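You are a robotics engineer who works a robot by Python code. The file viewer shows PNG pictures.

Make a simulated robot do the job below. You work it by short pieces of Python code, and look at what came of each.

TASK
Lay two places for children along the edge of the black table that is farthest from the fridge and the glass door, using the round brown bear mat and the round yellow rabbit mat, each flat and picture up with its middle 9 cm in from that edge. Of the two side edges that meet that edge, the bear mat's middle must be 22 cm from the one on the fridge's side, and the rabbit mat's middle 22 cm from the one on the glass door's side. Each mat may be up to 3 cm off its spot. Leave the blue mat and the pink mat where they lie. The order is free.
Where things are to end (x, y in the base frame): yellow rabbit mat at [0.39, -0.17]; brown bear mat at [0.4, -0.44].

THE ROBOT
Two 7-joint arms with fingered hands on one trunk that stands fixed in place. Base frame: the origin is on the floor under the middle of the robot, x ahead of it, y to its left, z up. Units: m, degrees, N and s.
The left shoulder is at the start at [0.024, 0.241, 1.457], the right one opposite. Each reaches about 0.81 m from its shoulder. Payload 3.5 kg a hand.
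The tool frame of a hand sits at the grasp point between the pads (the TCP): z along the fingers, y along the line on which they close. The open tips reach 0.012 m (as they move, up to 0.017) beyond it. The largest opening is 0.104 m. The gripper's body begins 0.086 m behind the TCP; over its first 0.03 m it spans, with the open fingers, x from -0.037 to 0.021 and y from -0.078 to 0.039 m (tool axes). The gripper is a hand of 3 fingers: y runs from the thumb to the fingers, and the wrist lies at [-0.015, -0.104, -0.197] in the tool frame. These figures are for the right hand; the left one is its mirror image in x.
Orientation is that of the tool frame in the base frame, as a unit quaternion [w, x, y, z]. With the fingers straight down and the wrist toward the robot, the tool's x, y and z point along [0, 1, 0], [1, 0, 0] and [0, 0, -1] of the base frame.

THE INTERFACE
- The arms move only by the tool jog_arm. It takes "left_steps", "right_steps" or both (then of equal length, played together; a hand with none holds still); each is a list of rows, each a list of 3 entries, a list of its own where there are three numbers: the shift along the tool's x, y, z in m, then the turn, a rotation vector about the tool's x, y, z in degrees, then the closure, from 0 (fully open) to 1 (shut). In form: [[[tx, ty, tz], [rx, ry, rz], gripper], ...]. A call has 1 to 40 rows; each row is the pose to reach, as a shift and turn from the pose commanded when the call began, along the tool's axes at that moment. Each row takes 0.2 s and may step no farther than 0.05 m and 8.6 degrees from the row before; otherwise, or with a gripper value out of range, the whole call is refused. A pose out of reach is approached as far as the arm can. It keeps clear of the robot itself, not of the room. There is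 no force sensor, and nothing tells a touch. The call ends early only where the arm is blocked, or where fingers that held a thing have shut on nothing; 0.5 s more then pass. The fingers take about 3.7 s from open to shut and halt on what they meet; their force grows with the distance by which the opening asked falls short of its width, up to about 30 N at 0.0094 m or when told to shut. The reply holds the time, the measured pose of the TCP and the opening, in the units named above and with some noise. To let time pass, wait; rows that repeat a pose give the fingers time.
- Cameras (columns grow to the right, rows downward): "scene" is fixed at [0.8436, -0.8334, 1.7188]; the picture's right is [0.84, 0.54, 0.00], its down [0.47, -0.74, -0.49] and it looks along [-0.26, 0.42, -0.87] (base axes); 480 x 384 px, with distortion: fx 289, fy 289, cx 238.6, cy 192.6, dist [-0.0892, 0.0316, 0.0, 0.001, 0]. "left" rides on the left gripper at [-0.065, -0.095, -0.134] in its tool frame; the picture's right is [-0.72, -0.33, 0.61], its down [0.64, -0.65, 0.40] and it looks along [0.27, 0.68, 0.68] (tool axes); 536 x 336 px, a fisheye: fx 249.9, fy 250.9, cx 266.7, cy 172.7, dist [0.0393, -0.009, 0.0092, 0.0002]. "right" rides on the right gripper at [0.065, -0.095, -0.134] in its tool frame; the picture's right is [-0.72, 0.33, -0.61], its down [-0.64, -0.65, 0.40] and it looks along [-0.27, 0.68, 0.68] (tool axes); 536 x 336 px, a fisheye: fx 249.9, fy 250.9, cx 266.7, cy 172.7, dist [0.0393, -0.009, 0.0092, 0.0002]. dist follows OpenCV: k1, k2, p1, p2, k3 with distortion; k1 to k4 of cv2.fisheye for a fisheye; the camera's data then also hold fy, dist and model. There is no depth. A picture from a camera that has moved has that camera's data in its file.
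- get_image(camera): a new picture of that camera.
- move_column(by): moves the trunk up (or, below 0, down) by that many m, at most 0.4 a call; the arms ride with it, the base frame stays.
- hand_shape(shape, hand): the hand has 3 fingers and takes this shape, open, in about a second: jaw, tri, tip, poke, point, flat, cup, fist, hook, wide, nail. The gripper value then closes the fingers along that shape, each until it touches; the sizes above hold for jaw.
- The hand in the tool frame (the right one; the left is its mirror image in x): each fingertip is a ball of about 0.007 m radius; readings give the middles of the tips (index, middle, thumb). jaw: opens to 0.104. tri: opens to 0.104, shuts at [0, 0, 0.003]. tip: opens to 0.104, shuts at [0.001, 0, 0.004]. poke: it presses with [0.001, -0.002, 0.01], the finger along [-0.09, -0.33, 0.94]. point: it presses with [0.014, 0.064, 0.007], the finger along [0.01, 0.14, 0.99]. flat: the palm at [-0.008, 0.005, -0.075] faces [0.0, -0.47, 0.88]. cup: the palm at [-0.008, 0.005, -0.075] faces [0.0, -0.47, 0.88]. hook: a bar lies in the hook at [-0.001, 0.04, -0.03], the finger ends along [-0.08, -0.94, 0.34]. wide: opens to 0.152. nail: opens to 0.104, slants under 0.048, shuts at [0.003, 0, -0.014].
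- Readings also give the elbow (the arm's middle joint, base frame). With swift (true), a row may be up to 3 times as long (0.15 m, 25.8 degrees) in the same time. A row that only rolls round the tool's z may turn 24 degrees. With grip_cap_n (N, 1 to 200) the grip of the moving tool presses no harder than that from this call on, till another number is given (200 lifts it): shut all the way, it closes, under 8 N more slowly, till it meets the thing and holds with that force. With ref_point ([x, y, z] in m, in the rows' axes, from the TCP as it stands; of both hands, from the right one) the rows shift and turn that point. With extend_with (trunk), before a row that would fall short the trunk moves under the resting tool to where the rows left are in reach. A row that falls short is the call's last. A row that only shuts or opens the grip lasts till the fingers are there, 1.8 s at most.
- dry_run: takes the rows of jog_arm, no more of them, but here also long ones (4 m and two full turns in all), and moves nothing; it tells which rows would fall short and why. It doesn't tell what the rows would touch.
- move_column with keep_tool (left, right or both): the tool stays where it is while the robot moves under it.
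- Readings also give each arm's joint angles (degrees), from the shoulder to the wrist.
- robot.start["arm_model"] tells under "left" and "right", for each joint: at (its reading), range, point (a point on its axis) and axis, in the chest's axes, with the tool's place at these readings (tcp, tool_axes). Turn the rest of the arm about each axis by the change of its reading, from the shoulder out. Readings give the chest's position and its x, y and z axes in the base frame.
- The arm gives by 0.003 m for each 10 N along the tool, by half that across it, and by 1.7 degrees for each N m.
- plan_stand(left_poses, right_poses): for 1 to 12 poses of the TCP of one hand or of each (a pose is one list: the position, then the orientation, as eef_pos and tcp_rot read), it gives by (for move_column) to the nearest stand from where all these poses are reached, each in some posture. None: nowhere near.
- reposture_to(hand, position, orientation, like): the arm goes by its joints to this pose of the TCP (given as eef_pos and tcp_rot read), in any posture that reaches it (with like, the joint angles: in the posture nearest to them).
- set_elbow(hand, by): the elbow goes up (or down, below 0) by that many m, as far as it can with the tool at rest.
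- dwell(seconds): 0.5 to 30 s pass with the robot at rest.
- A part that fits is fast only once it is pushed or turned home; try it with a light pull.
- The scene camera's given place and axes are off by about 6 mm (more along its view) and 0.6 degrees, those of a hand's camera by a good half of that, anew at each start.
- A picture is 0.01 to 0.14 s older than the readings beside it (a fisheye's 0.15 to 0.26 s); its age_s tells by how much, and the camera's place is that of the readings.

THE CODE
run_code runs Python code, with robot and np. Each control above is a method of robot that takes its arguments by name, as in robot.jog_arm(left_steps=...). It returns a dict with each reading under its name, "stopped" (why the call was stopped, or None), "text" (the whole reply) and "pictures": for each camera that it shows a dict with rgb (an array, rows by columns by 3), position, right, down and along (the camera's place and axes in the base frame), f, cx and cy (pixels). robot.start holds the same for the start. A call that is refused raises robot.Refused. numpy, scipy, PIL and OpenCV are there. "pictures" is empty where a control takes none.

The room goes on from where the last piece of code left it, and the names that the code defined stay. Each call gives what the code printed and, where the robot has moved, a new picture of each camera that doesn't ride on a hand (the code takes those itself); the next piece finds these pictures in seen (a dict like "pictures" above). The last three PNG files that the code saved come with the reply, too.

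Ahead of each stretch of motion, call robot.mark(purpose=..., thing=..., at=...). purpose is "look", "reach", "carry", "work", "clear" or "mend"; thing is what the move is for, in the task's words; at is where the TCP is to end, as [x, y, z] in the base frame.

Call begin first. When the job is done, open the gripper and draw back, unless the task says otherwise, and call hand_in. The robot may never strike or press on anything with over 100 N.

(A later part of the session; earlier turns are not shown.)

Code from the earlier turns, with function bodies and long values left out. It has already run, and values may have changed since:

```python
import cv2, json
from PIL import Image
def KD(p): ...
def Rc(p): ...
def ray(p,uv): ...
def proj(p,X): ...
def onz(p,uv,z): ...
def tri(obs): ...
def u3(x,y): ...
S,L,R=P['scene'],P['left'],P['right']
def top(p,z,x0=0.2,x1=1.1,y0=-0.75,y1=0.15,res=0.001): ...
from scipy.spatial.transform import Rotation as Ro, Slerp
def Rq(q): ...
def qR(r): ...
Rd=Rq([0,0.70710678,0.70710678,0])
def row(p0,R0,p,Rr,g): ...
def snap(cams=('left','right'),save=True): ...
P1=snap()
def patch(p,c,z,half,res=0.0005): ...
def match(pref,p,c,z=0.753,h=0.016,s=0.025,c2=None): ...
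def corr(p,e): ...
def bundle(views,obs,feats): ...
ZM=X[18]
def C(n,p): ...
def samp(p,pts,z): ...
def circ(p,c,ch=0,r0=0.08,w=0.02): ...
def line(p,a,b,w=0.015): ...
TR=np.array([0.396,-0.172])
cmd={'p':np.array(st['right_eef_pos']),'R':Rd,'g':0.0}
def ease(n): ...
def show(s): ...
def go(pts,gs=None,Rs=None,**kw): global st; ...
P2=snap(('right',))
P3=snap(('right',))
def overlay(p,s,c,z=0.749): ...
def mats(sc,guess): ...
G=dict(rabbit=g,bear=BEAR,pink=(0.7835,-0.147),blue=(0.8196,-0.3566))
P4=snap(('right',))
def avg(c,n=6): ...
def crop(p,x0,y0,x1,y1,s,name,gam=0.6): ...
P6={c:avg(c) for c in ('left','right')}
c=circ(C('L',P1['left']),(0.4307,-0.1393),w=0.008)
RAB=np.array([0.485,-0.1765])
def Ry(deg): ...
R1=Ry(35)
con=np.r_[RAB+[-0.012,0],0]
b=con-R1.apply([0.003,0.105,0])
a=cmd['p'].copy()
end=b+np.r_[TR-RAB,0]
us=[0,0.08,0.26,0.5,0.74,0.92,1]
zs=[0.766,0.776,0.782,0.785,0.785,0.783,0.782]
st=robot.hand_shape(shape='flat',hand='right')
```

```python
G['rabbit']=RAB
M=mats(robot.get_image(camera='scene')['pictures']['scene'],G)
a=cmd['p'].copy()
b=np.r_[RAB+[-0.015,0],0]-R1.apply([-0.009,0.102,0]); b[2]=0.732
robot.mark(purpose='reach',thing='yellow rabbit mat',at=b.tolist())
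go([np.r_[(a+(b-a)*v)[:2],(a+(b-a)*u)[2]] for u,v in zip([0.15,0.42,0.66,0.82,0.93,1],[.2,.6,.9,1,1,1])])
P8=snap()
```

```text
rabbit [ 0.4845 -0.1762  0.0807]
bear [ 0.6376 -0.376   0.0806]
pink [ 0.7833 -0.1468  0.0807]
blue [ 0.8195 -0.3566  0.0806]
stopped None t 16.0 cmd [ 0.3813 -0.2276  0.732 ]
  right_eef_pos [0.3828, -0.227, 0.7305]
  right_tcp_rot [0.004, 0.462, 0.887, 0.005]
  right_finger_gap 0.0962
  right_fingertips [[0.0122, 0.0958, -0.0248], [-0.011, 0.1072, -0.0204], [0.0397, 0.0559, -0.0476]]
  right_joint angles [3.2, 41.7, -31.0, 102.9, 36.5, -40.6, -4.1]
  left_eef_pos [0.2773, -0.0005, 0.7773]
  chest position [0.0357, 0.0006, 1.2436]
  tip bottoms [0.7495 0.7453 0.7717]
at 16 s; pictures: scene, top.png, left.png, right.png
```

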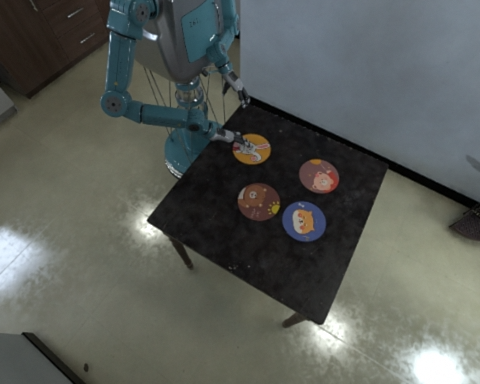

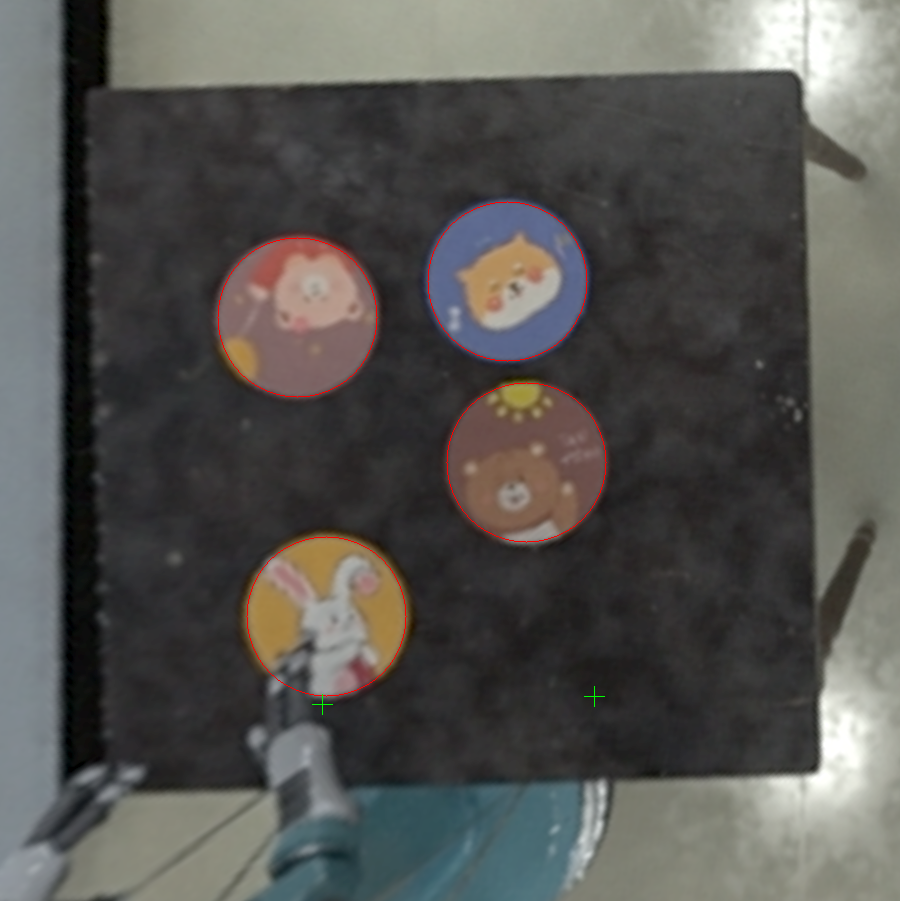

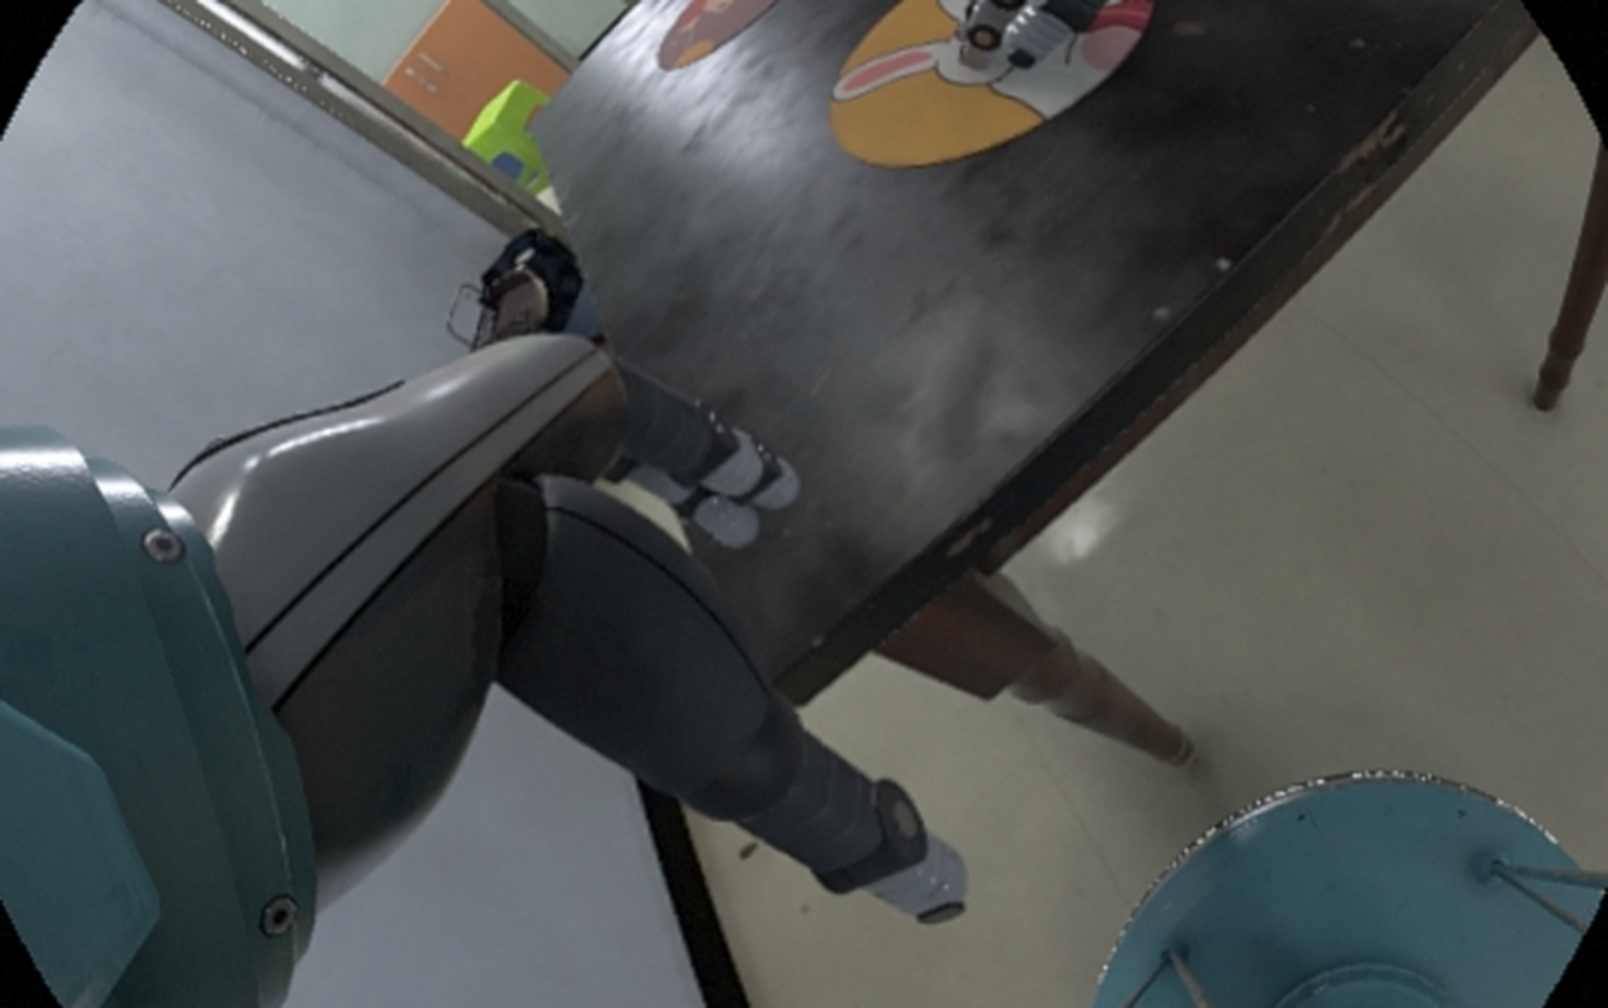

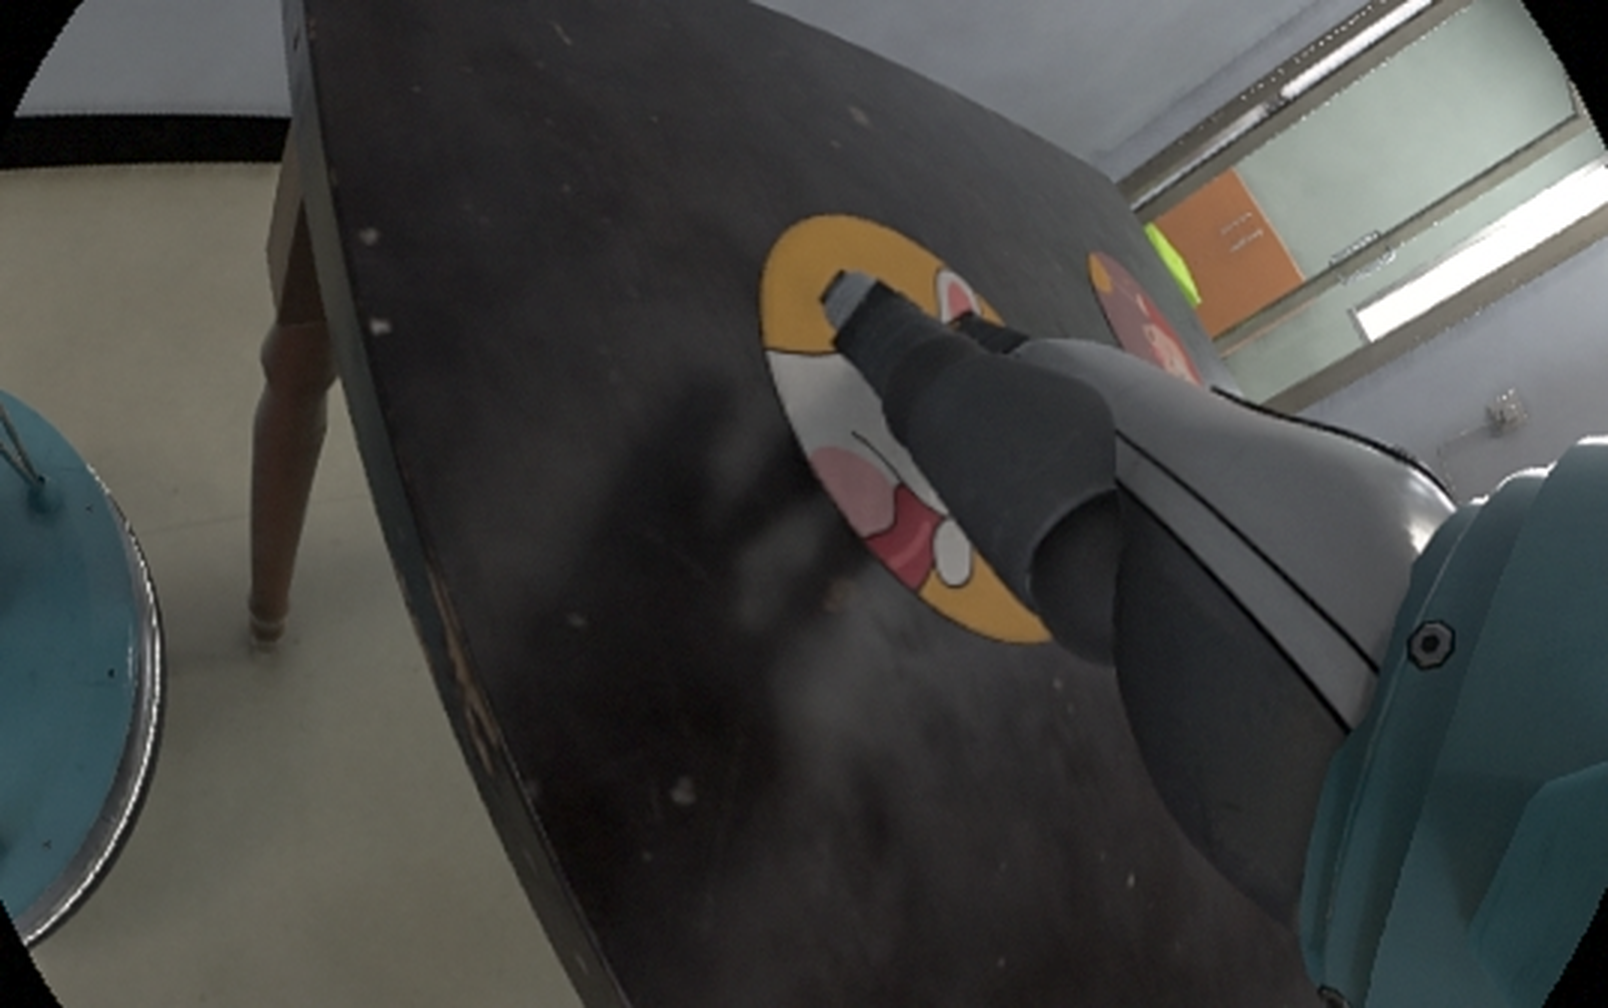

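```python
def find(sc,key,near):
    q_=C('S',sc); c0={'rabbit':(0.4309,-0.1395),'bear':(0.6376,-0.3759)}[key]
    tpl=patch(C('S',S),c0,ZM,0.085,0.002)[0]; im=patch(q_,near,ZM,0.3,0.002)[0]
    m=cv2.matchTemplate(im,tpl,cv2.TM_CCOEFF_NORMED); i,j=np.unravel_index(m.argmax(),m.shape)
    return np.array([near[0]+0.215-i*0.002,near[1]+0.215-j*0.002])
def look():
    global M
    sc=robot.get_image(camera='scene')['pictures']['scene']
    G['rabbit']=find(sc,'rabbit',(0.45,-0.15)); G['bear']=find(sc,'bear',(0.52,-0.45))
    M=mats(sc,G)
a=cmd['p'].copy(); a2=a+[0,0,-0.008]; d=np.r_[TR-RAB,0]
robot.mark(purpose='carry',thing='yellow rabbit mat',at=(a2+d).tolist())
go([a+[0,0,-0.004],a2]+[a2+d*u/3 for u in ease(5)])
look()
```

```text
stopped None t 17.9 cmd [ 0.3516 -0.2261  0.724 ]
  right_eef_pos [0.3579, -0.2242, 0.7265]
  right_tcp_rot [0.009, 0.465, 0.885, 0.014]
  right_finger_gap 0.0962
  right_fingertips [[0.0116, 0.0966, -0.0239], [-0.0124, 0.1084, -0.0211], [0.0397, 0.0559, -0.0476]]
  right_joint angles [-3.0, 42.4, -29.2, 106.6, 32.3, -37.8, -1.7]
  left_eef_pos [0.2773, -0.0004, 0.7773]
  chest position [0.0358, 0.0008, 1.2436]
  tip bottoms [0.7466 0.7442 0.7688]
rabbit [ 0.4845 -0.1761  0.0807]
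bear [ 0.6375 -0.376   0.0806]
pink [ 0.7833 -0.1468  0.0806]
blue [ 0.8196 -0.3566  0.0806]
at 18 s; pictures: scene, top.png
```

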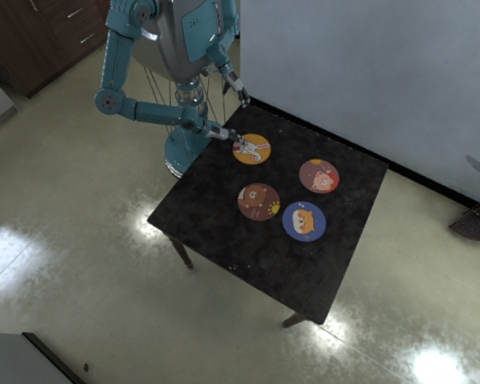

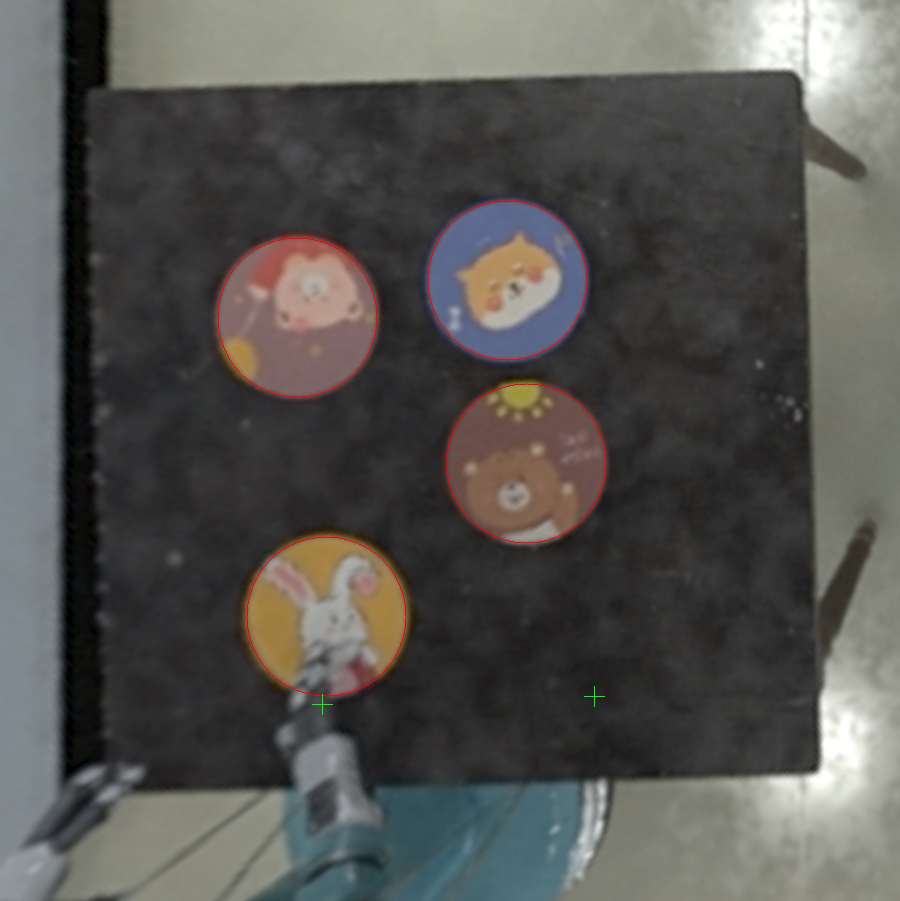

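```python
RAB=np.array([0.4845,-0.1768])
TI=np.array([0.0062,0.0582,0.0027]); TM=np.array([-0.011,0.059,0.0042]); TC=(TI+TM)/2
def rakeR(head):
    Rr=Ro.from_euler('y',6,degrees=True)*Ro.from_euler('x',-4.5,degrees=True)*Rd
    e=Rr.apply(TI-TM); h=np.degrees(np.arctan2(e[1],e[0]))-90
    return Ro.from_euler('z',head-h,degrees=True)*Rr
def tcp(xy,zb,Rr): return np.r_[xy,zb+0.007]-Rr.apply(TC)
u=(RAB-TR)/np.linalg.norm(RAB-TR); R2=rakeR(np.degrees(np.arctan2(u[1],u[0])))
print(R2.apply(TI-TM),R2.apply(np.array([0,-0.06,0.002])-TC))
a=cmd['p'].copy(); b=tcp(RAB+0.093*u,0.772,R2)
sl=Slerp([0,1],Ro.concatenate([cmd['R'],R2]))
us=np.r_[0,ease(9)]; zf=[0.2,0.45,0.68,0.85,0.96,1.02,1.04,1.03,1.01,1]
pts=[np.r_[(a+(b-a)*v)[:2],(a+(b-a)*w)[2]] for v,w in zip(us,zf)]; Rs=[sl(v) for v in us]
print(robot.dry_run(right_steps=[row(a,cmd['R'],p,r,0) for p,r in zip(pts,Rs)]+[row(a,cmd['R'],tcp(RAB+0.093*u,0.738,R2),R2,0),row(a,cmd['R'],tcp(TR+0.08*u,0.738,R2),R2,0)])['text'])
robot.mark(purpose='mend',thing='yellow rabbit mat',at=b.tolist())
go(pts,Rs=Rs)
st=robot.hand_shape(shape='jaw',hand='right'); show(st)
P9=snap(('right',)); look()
```

```text
[0.00093597 0.01725693 0.0002287 ] [-0.11698925  0.01418051  0.01364742]
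every row is in reach
right fingertips at the last pose, as now bent (base frame): [[0.518, -0.163, 0.765], [0.528, -0.189, 0.763], [0.484, -0.13, 0.79]]
stopped None t 20.3 cmd [ 0.52   -0.1734  0.7884]
  right_eef_pos [0.5201, -0.1724, 0.7856]
  right_tcp_rot [-0.014, 0.738, 0.672, -0.064]
  right_finger_gap 0.0962
  right_fingertips [[0.0123, 0.0969, -0.0251], [-0.0107, 0.106, -0.0183], [0.0397, 0.0559, -0.0476]]
  right_joint angles [27.3, 11.7, -29.4, 86.3, 0.1, -76.0, 33.1]
  left_eef_pos [0.2775, -0.0005, 0.7773]
  chest position [0.0361, 0.0006, 1.2432]
  tip bottoms [0.7922 0.7862 0.8168]
stopped None t 21.2 cmd [ 0.52   -0.1734  0.7884]
  right_eef_pos [0.5196, -0.1725, 0.7855]
  right_tcp_rot [-0.014, 0.738, 0.672, -0.062]
  right_finger_gap 0.098
  right_fingertips [[0.0068, 0.0601, 0.0027], [-0.0111, 0.0615, 0.0038], [0.0105, -0.0522, 0.0042]]
  right_joint angles [27.1, 11.8, -29.4, 86.4, 0.1, -75.9, 33.0]
  left_eef_pos [0.2774, -0.0005, 0.7773]
  chest position [0.036, 0.0006, 1.2433]
  tip bottoms [0.7691 0.7691 0.779 ]
rabbit [ 0.4844 -0.1764  0.0805]
bear [ 0.6375 -0.376   0.0806]
pink [ 0.7832 -0.1468  0.0807]
blue [ 0.8196 -0.3565  0.0806]
at 21 s; pictures: scene, right.png, top.png
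```

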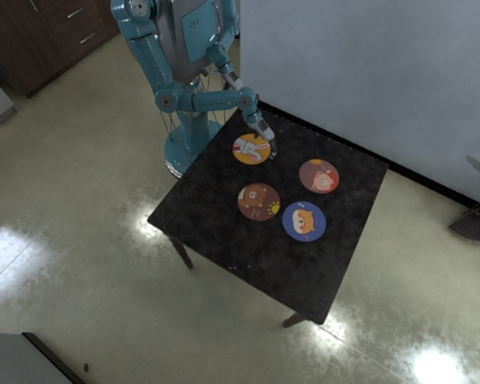

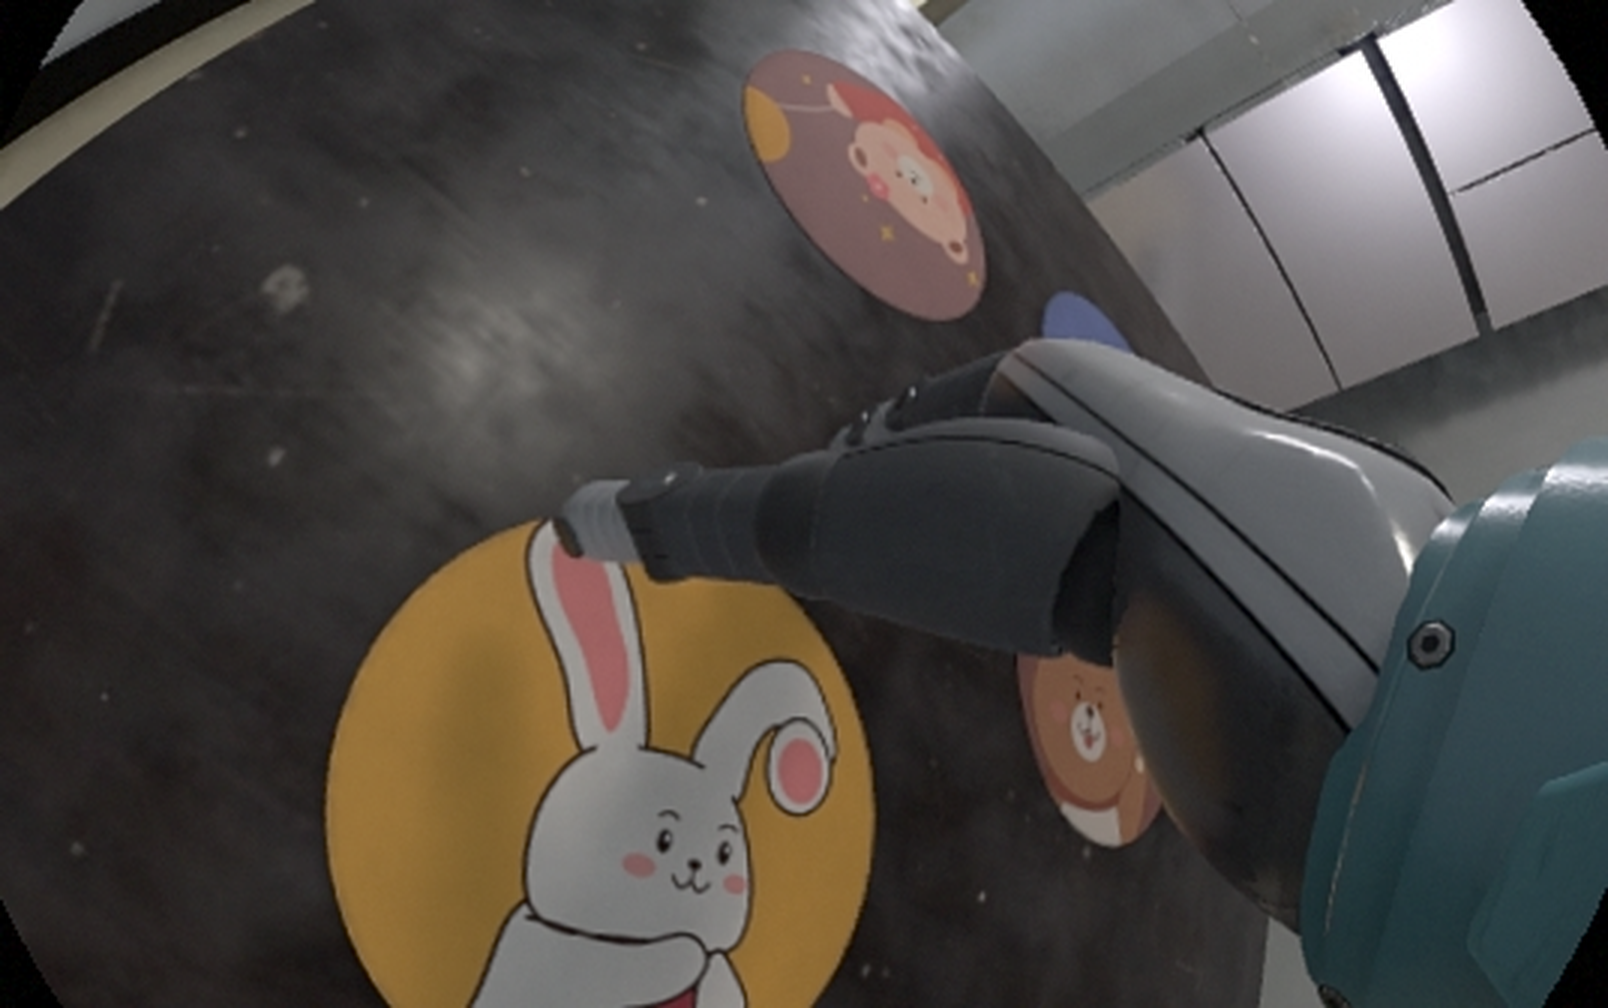

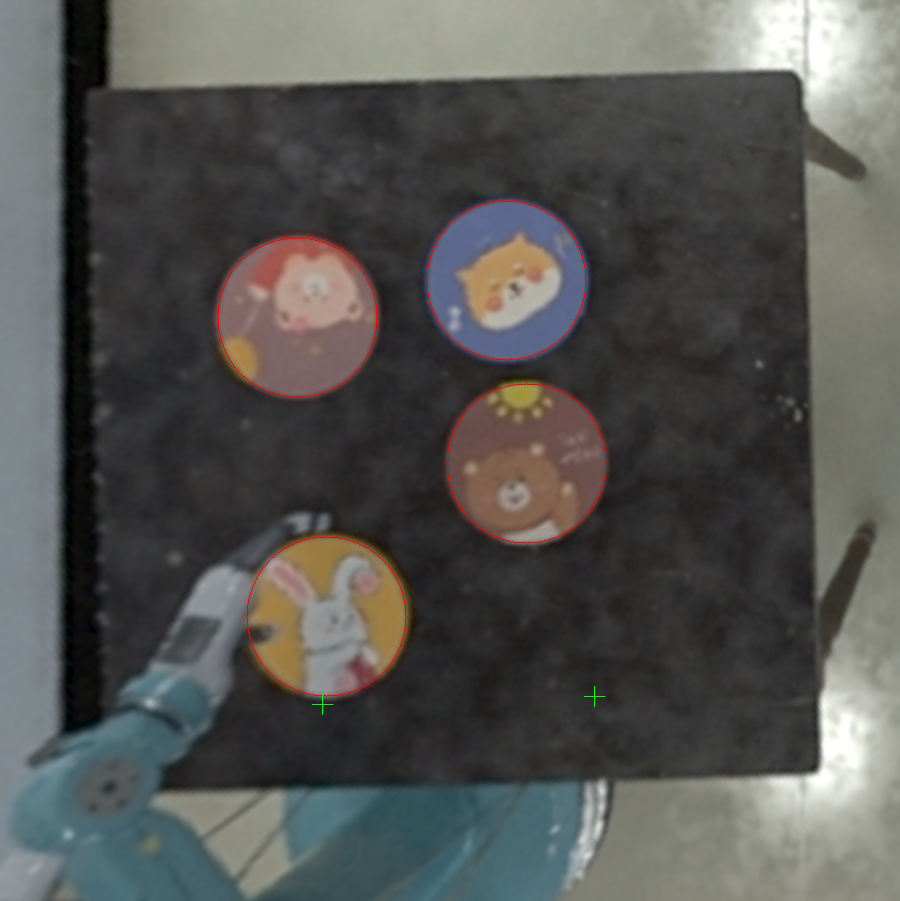

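```python
cmd['p']=np.array([0.5198,-0.1725,0.7856])
def tipsB(): return np.array(st['right_eef_pos'])+Rq(st['right_tcp_rot']).apply(st['right_fingertips'])
ZB=0.7395
a=cmd['p'].copy(); b=tcp(RAB+0.089*u,ZB,R2)
robot.mark(purpose='reach',thing='yellow rabbit mat',at=b.tolist())
go([a+(b-a)*v for v in [0.2,0.5,0.75,0.9,1]]); print(tipsB())
a=cmd['p'].copy(); b=tcp(RAB+0.04*u,ZB,R2)
robot.mark(purpose='carry',thing='yellow rabbit mat',at=tcp(TR+0.08*u,ZB,R2).tolist())
go([a+(b-a)*v for v in ease(7)]); print(tipsB())
P10=snap(('right',)); look()
```

```text
stopped None t 22.6 cmd [ 0.516  -0.1732  0.7559]
  right_eef_pos [0.5207, -0.173, 0.7607]
  right_tcp_rot [-0.007, 0.738, 0.672, -0.058]
  right_finger_gap 0.1016
  right_fingertips [[0.0062, 0.059, 0.0028], [-0.0107, 0.0584, 0.0034], [-0.0002, -0.0599, 0.0029]]
  right_joint angles [27.4, 13.5, -33.6, 82.2, 0.3, -70.2, 37.4]
  left_eef_pos [0.2769, 0.0006, 0.7766]
  chest position [0.0346, 0.0001, 1.246]
  tip bottoms [0.7452 0.746  0.7561]
[[ 0.57948402 -0.17272072  0.75223588]
 [ 0.5773149  -0.18948585  0.75298121]
 [ 0.46102059 -0.16761984  0.76312516]]
stopped None t 24.2 cmd [ 0.4671 -0.1706  0.7559]
  right_eef_pos [0.4716, -0.1695, 0.7607]
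  right_tcp_rot [-0.006, 0.738, 0.672, -0.055]
  right_finger_gap 0.0957
  right_fingertips [[0.006, 0.0584, 0.0023], [-0.0118, 0.0584, 0.003], [-0.0003, -0.0585, 0.0019]]
  right_joint angles [19.1, 16.3, -33.9, 94.5, -2.6, -73.9, 39.9]
  left_eef_pos [0.2774, 0.0007, 0.7765]
  chest position [0.0354, 0.0008, 1.245]
  tip bottoms [0.7461 0.7467 0.7567]
[[ 0.52986337 -0.16930358  0.75313752]
 [ 0.52819645 -0.18702879  0.7537442 ]
 [ 0.41337612 -0.16429882  0.76367943]]
rabbit [ 0.4561 -0.1655  0.0808]
bear [ 0.6376 -0.3759  0.0807]
pink [ 0.7832 -0.1468  0.0807]
blue [ 0.8196 -0.3566  0.0806]
at 25 s; pictures: scene, right.png, top.png
```

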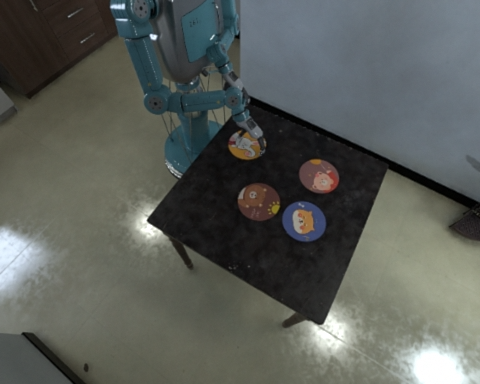

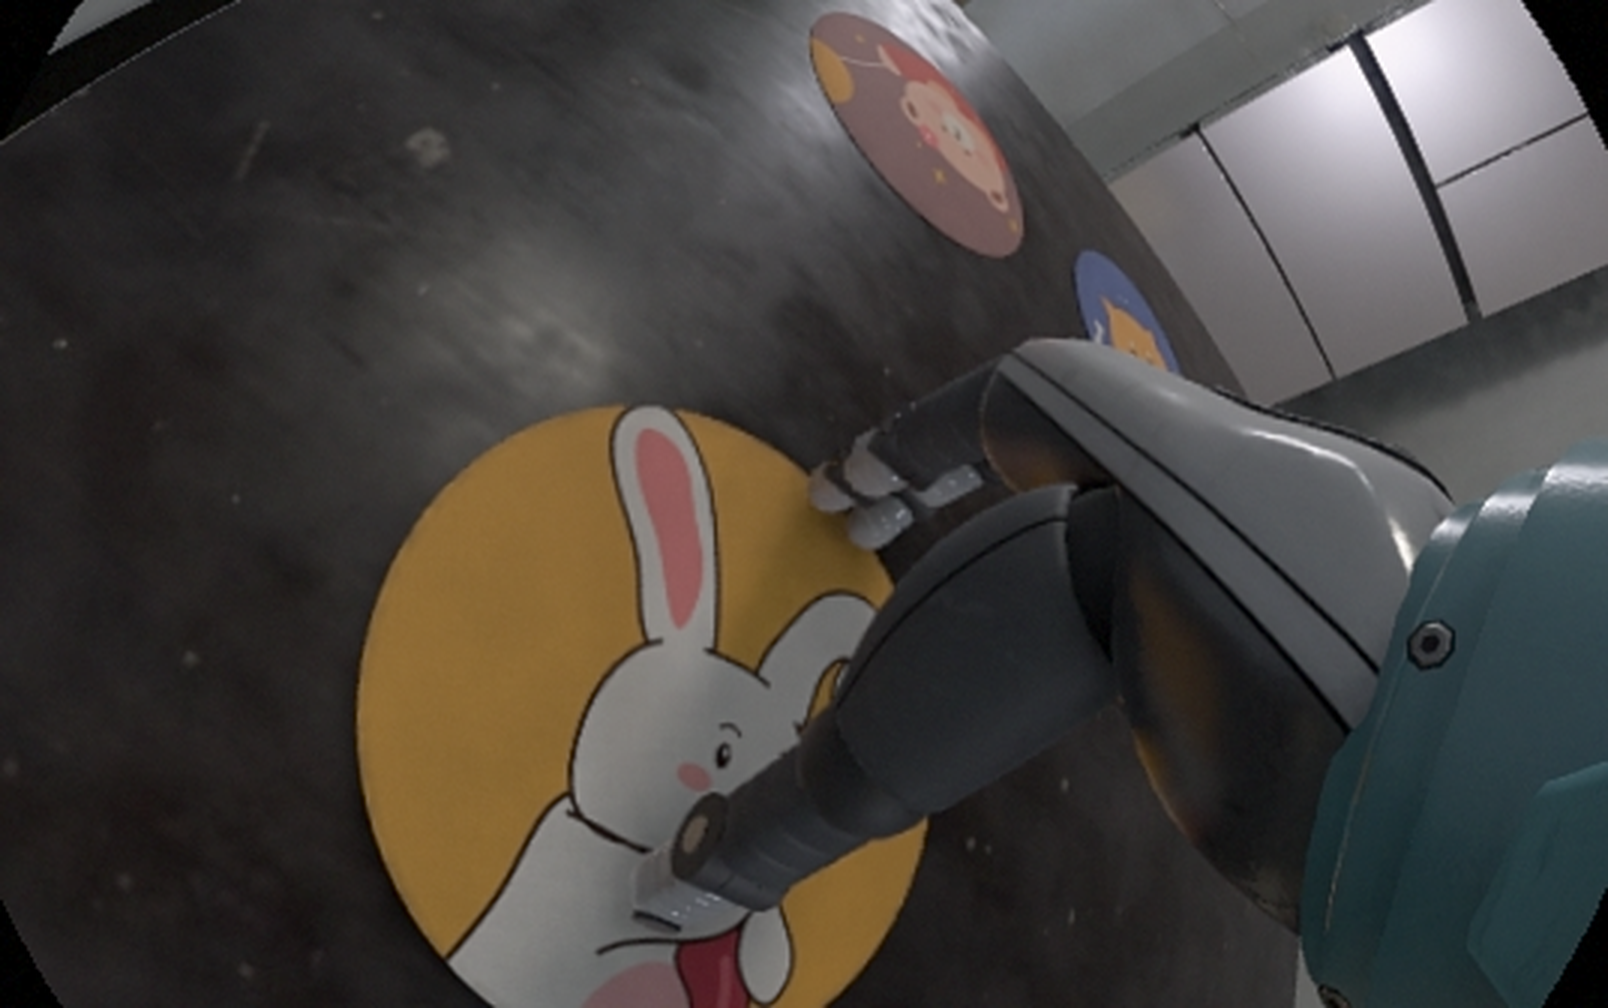

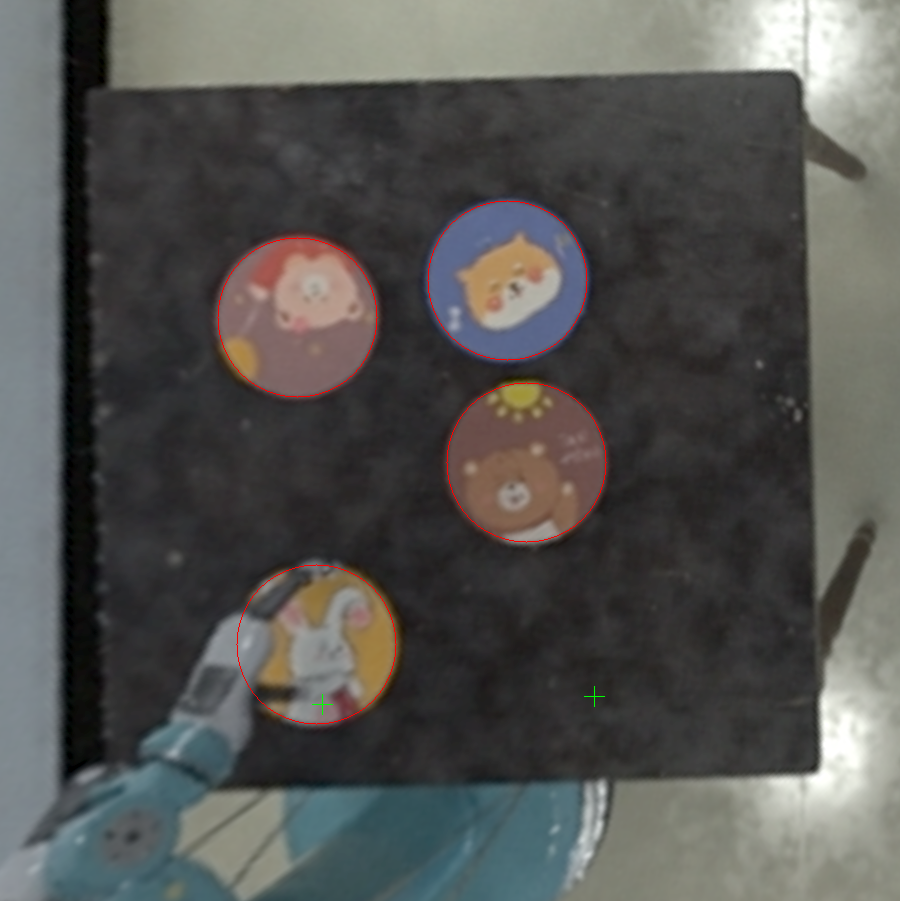

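```python
P11={c:avg(c) for c in ('left','right')}
for n,c in (('R','right'),('L','left')): print(circ(C(n,P11[c]),M['rabbit'][:2],w=0.008))
crop(P11['left'],260,0,410,85,10,'z.png')
crop(P11['right'],245,130,335,205,14,'z2.png',0.5)
```

```text
[ 0.4555 -0.168   0.0809]
[ 0.454  -0.1654  0.0795]
at 25 s; pictures: z.png, z2.png
```

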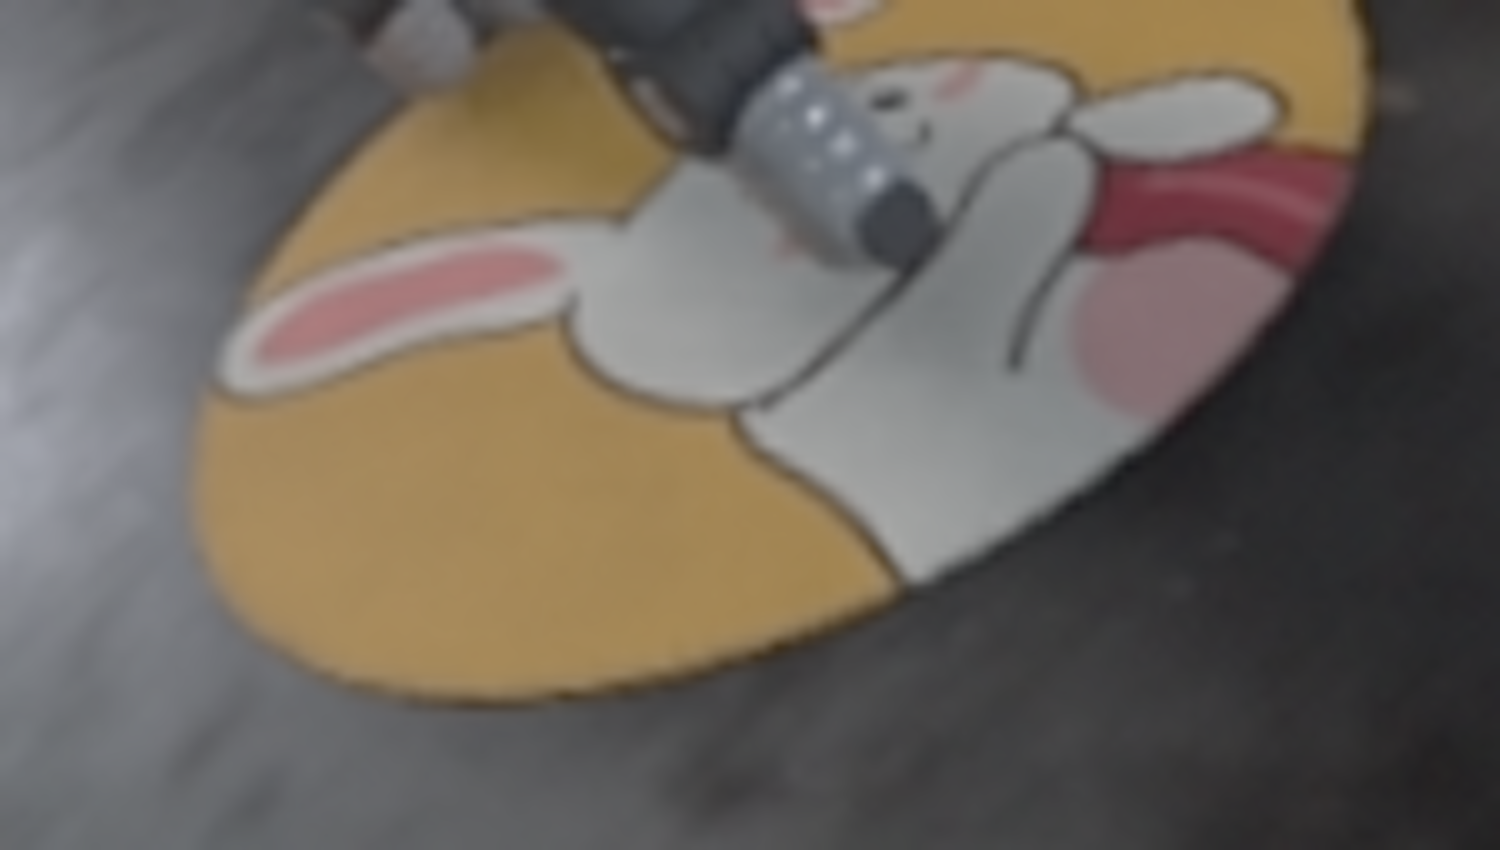

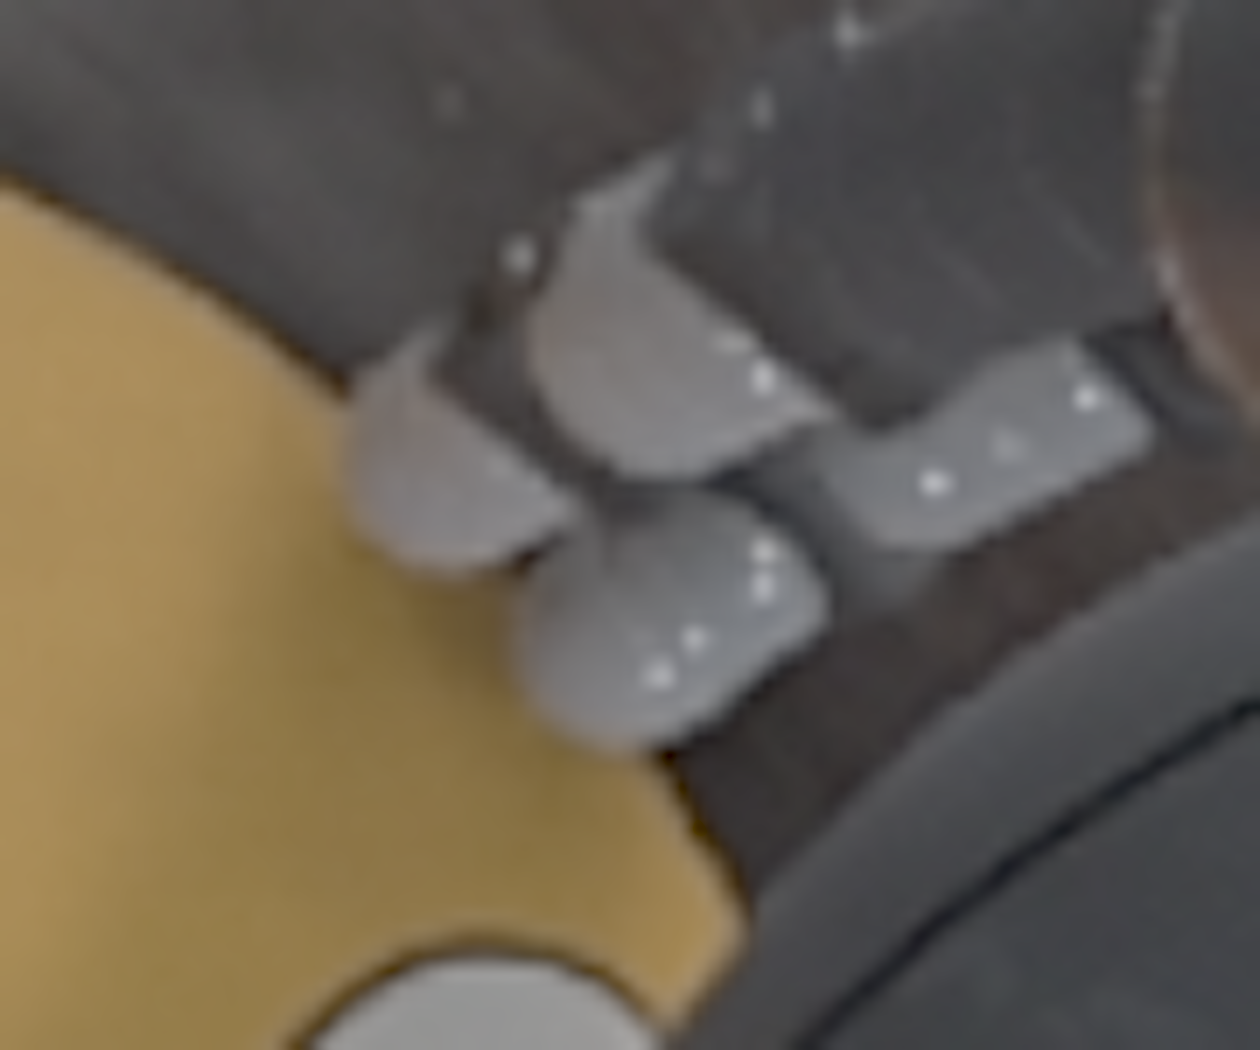

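```python
def dirv(d): return np.array([np.cos(np.radians(d)),np.sin(np.radians(d))])
def ang(v): return np.degrees(np.arctan2(v[1],v[0]))
c=np.array([0.4555,-0.167]); h1=ang(c-TR)+1
mid=tipsB()[:2,:2].mean(0); h0=ang(mid-c); r0=np.linalg.norm(mid-c)
off=mid-(cmd['p']+cmd['R'].apply(TC))[:2]; print(h0,h1,r0,off)
y0=ang(u); y1=h1+4
pts=[];Rs=[]
for v in ease(4):
    Rr=rakeR(y0+(y1-y0)*v); pts.append(tcp(c+(r0+0.003*min(1,3*v))*dirv(h0+(h1-h0)*v)-off,ZB,Rr)); Rs.append(Rr)
a=pts[-1]; b=tcp(TR+(r0+0.001)*dirv(h1)-off,ZB,Rr)
for v in ease(8): pts.append(a+(b-a)*v); Rs.append(Rr)
print(robot.dry_run(right_steps=[row(cmd['p'],cmd['R'],p,r,0) for p,r in zip(pts,Rs)])['text'])
robot.mark(purpose='carry',thing='yellow rabbit mat',at=b.tolist())
go(pts,Rs=Rs); print(tipsB())
P12=snap(('right',)); look()
print(circ(C('R',P12['right']),M['rabbit'][:2],w=0.008))
```

```text
-8.634911407025303 5.803485759069057 0.07437292187966955 [0.00458862 0.00080012]
every row is in reach
right fingertips at the last pose, as now bent (base frame): [[0.466, -0.156, 0.747], [0.469, -0.174, 0.747], [0.351, -0.178, 0.761]]
stopped None t 27.6 cmd [ 0.4086 -0.1698  0.7559]
  right_eef_pos [0.4129, -0.17, 0.7635]
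  right_tcp_rot [0.003, 0.658, 0.751, -0.056]
  right_finger_gap 0.0953
  right_fingertips [[0.0059, 0.0507, 0.0046], [-0.0115, 0.0587, 0.0049], [0.0003, -0.0601, 0.0023]]
  right_joint angles [11.1, 25.1, -36.6, 107.4, 2.0, -70.9, 33.8]
  left_eef_pos [0.2773, 0.0007, 0.7766]
  chest position [0.0354, 0.0008, 1.245]
  tip bottoms [0.7474 0.7478 0.759 ]
[[ 0.46190942 -0.15809227  0.75440372]
 [ 0.47213121 -0.17428448  0.75482493]
 [ 0.35328919 -0.1775927   0.76600833]]
rabbit [ 0.3979 -0.1928  0.08  ]
bear [ 0.6377 -0.3759  0.0806]
pink [ 0.7833 -0.1468  0.0807]
blue [ 0.8196 -0.3566  0.0806]
[ 0.3967 -0.1936  0.0813]
at 28 s; pictures: scene, right.png, top.png
```

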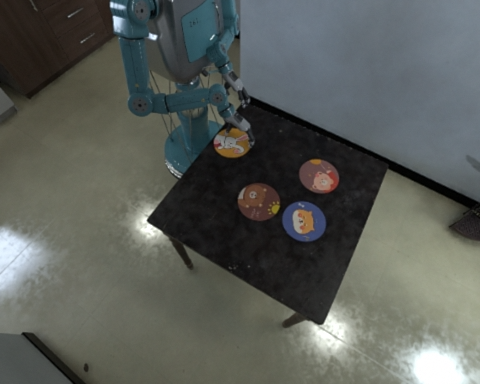

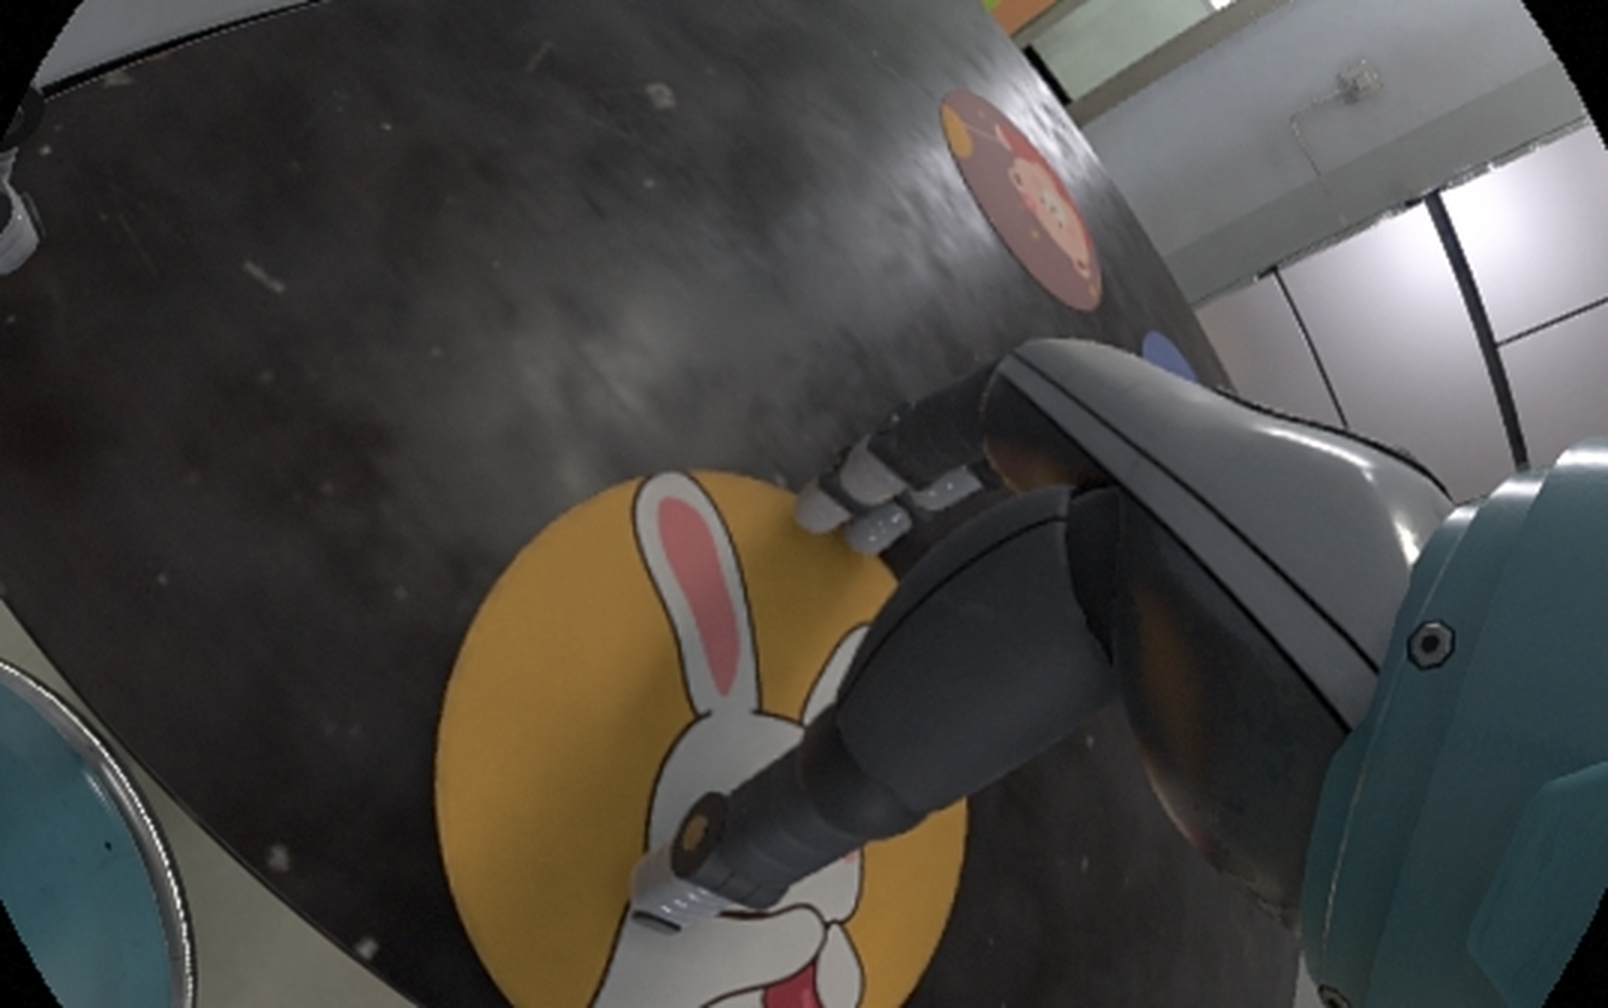

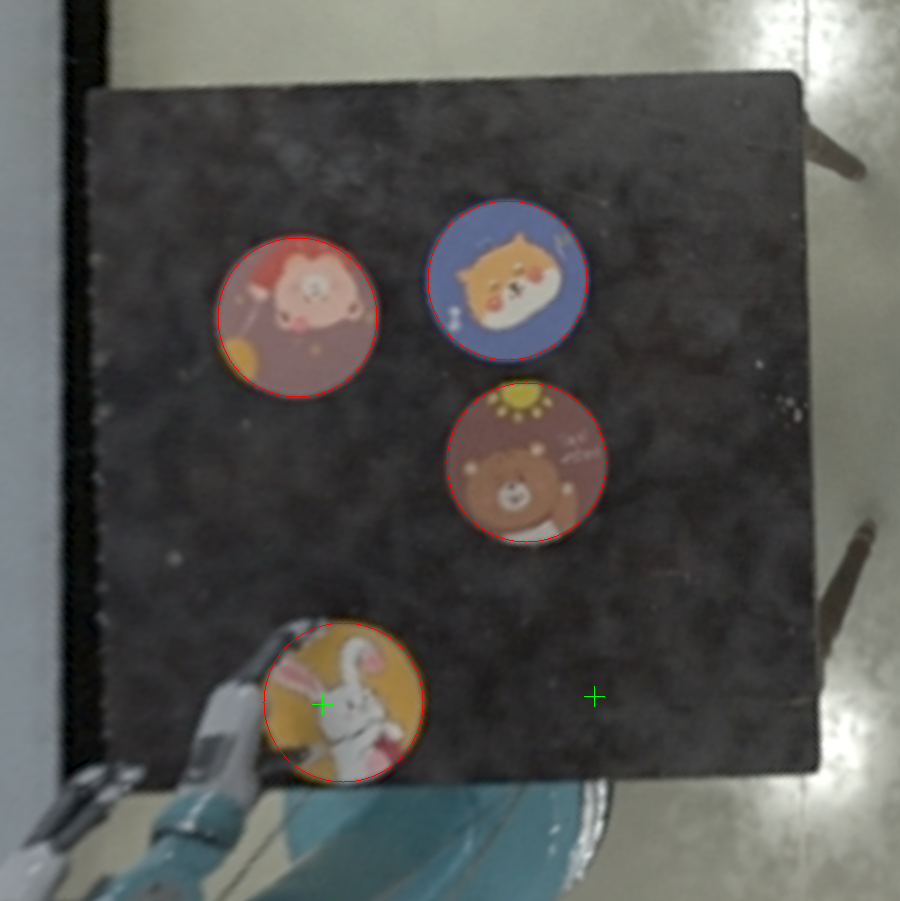

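```python
c=np.array([0.3973,-0.1932]); R3=rakeR(-8); ZB=0.741
def tcpI(xy,zb,Rr): return np.r_[xy,zb+0.007]-Rr.apply(TI)
a=cmd['p'].copy(); b=tcpI([c[0]-0.009,c[1]-0.093],ZB,R3); e=tcpI([c[0]-0.008,TR[1]-0.082],ZB,R3)
sl=Slerp([0,1],Ro.concatenate([cmd['R'],R3]))
us=np.r_[0,ease(7),1,1]; zs=b[2]+np.array([0.009,0.018,0.024,0.027,0.027,0.025,0.020,0.012,0.005,0])
pts=[np.r_[(a+(b-a)*v)[:2],z] for v,z in zip(us,zs)]; Rs=[sl(v) for v in us]
t=robot.dry_run(right_steps=[row(a,cmd['R'],p,r,0) for p,r in zip(pts+[e],Rs+[R3])])['text']; print(t)
assert t.startswith('every')
robot.mark(purpose='reach',thing='yellow rabbit mat',at=b.tolist())
go(pts,Rs=Rs); print(tipsB())
look()
assert np.linalg.norm(M['rabbit'][:2]-c)<0.006
robot.mark(purpose='carry',thing='yellow rabbit mat',at=e.tolist())
go([b+(e-b)*v for v in ease(5)]); print(tipsB())
P13=snap(('right',)); look()
```

```text
every row is in reach
right fingertips at the last pose, as now bent (base frame): [[0.383, -0.254, 0.748], [0.388, -0.272, 0.749], [0.274, -0.239, 0.762]]
stopped None t 33.1 cmd [ 0.3306 -0.2815  0.7572]
  right_eef_pos [0.3326, -0.2831, 0.7613]
  right_tcp_rot [-0.007, 0.767, 0.639, -0.058]
  right_finger_gap 0.0982
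  right_fingertips [[0.0062, 0.0595, 0.0029], [-0.0133, 0.0581, 0.0029], [0.0003, -0.0601, 0.0023]]
  right_joint angles [-10.4, 37.1, -22.3, 120.9, -1.2, -70.1, 48.5]
  left_eef_pos [0.2771, 0.0008, 0.7766]
  chest position [0.0349, 0.001, 1.2445]
  tip bottoms [0.7459 0.7476 0.7571]
[[ 0.39168506 -0.28810661  0.75287447]
 [ 0.38686926 -0.30697982  0.75455375]
 [ 0.27356636 -0.27193642  0.76409178]]
rabbit [ 0.3829 -0.1851  0.0803]
bear [ 0.6376 -0.376   0.0806]
pink [ 0.7833 -0.1469  0.0807]
blue [ 0.8196 -0.3565  0.0806]
Traceback (most recent call last):
  File "code25", line 13, in <module>
    assert np.linalg.norm(M['rabbit'][:2]-c)<0.006
           ^^^^^^^^^^^^^^^^^^^^^^^^^^^^^^^^^^^^^^^
AssertionError
at 33 s; pictures: scene, top.png
```

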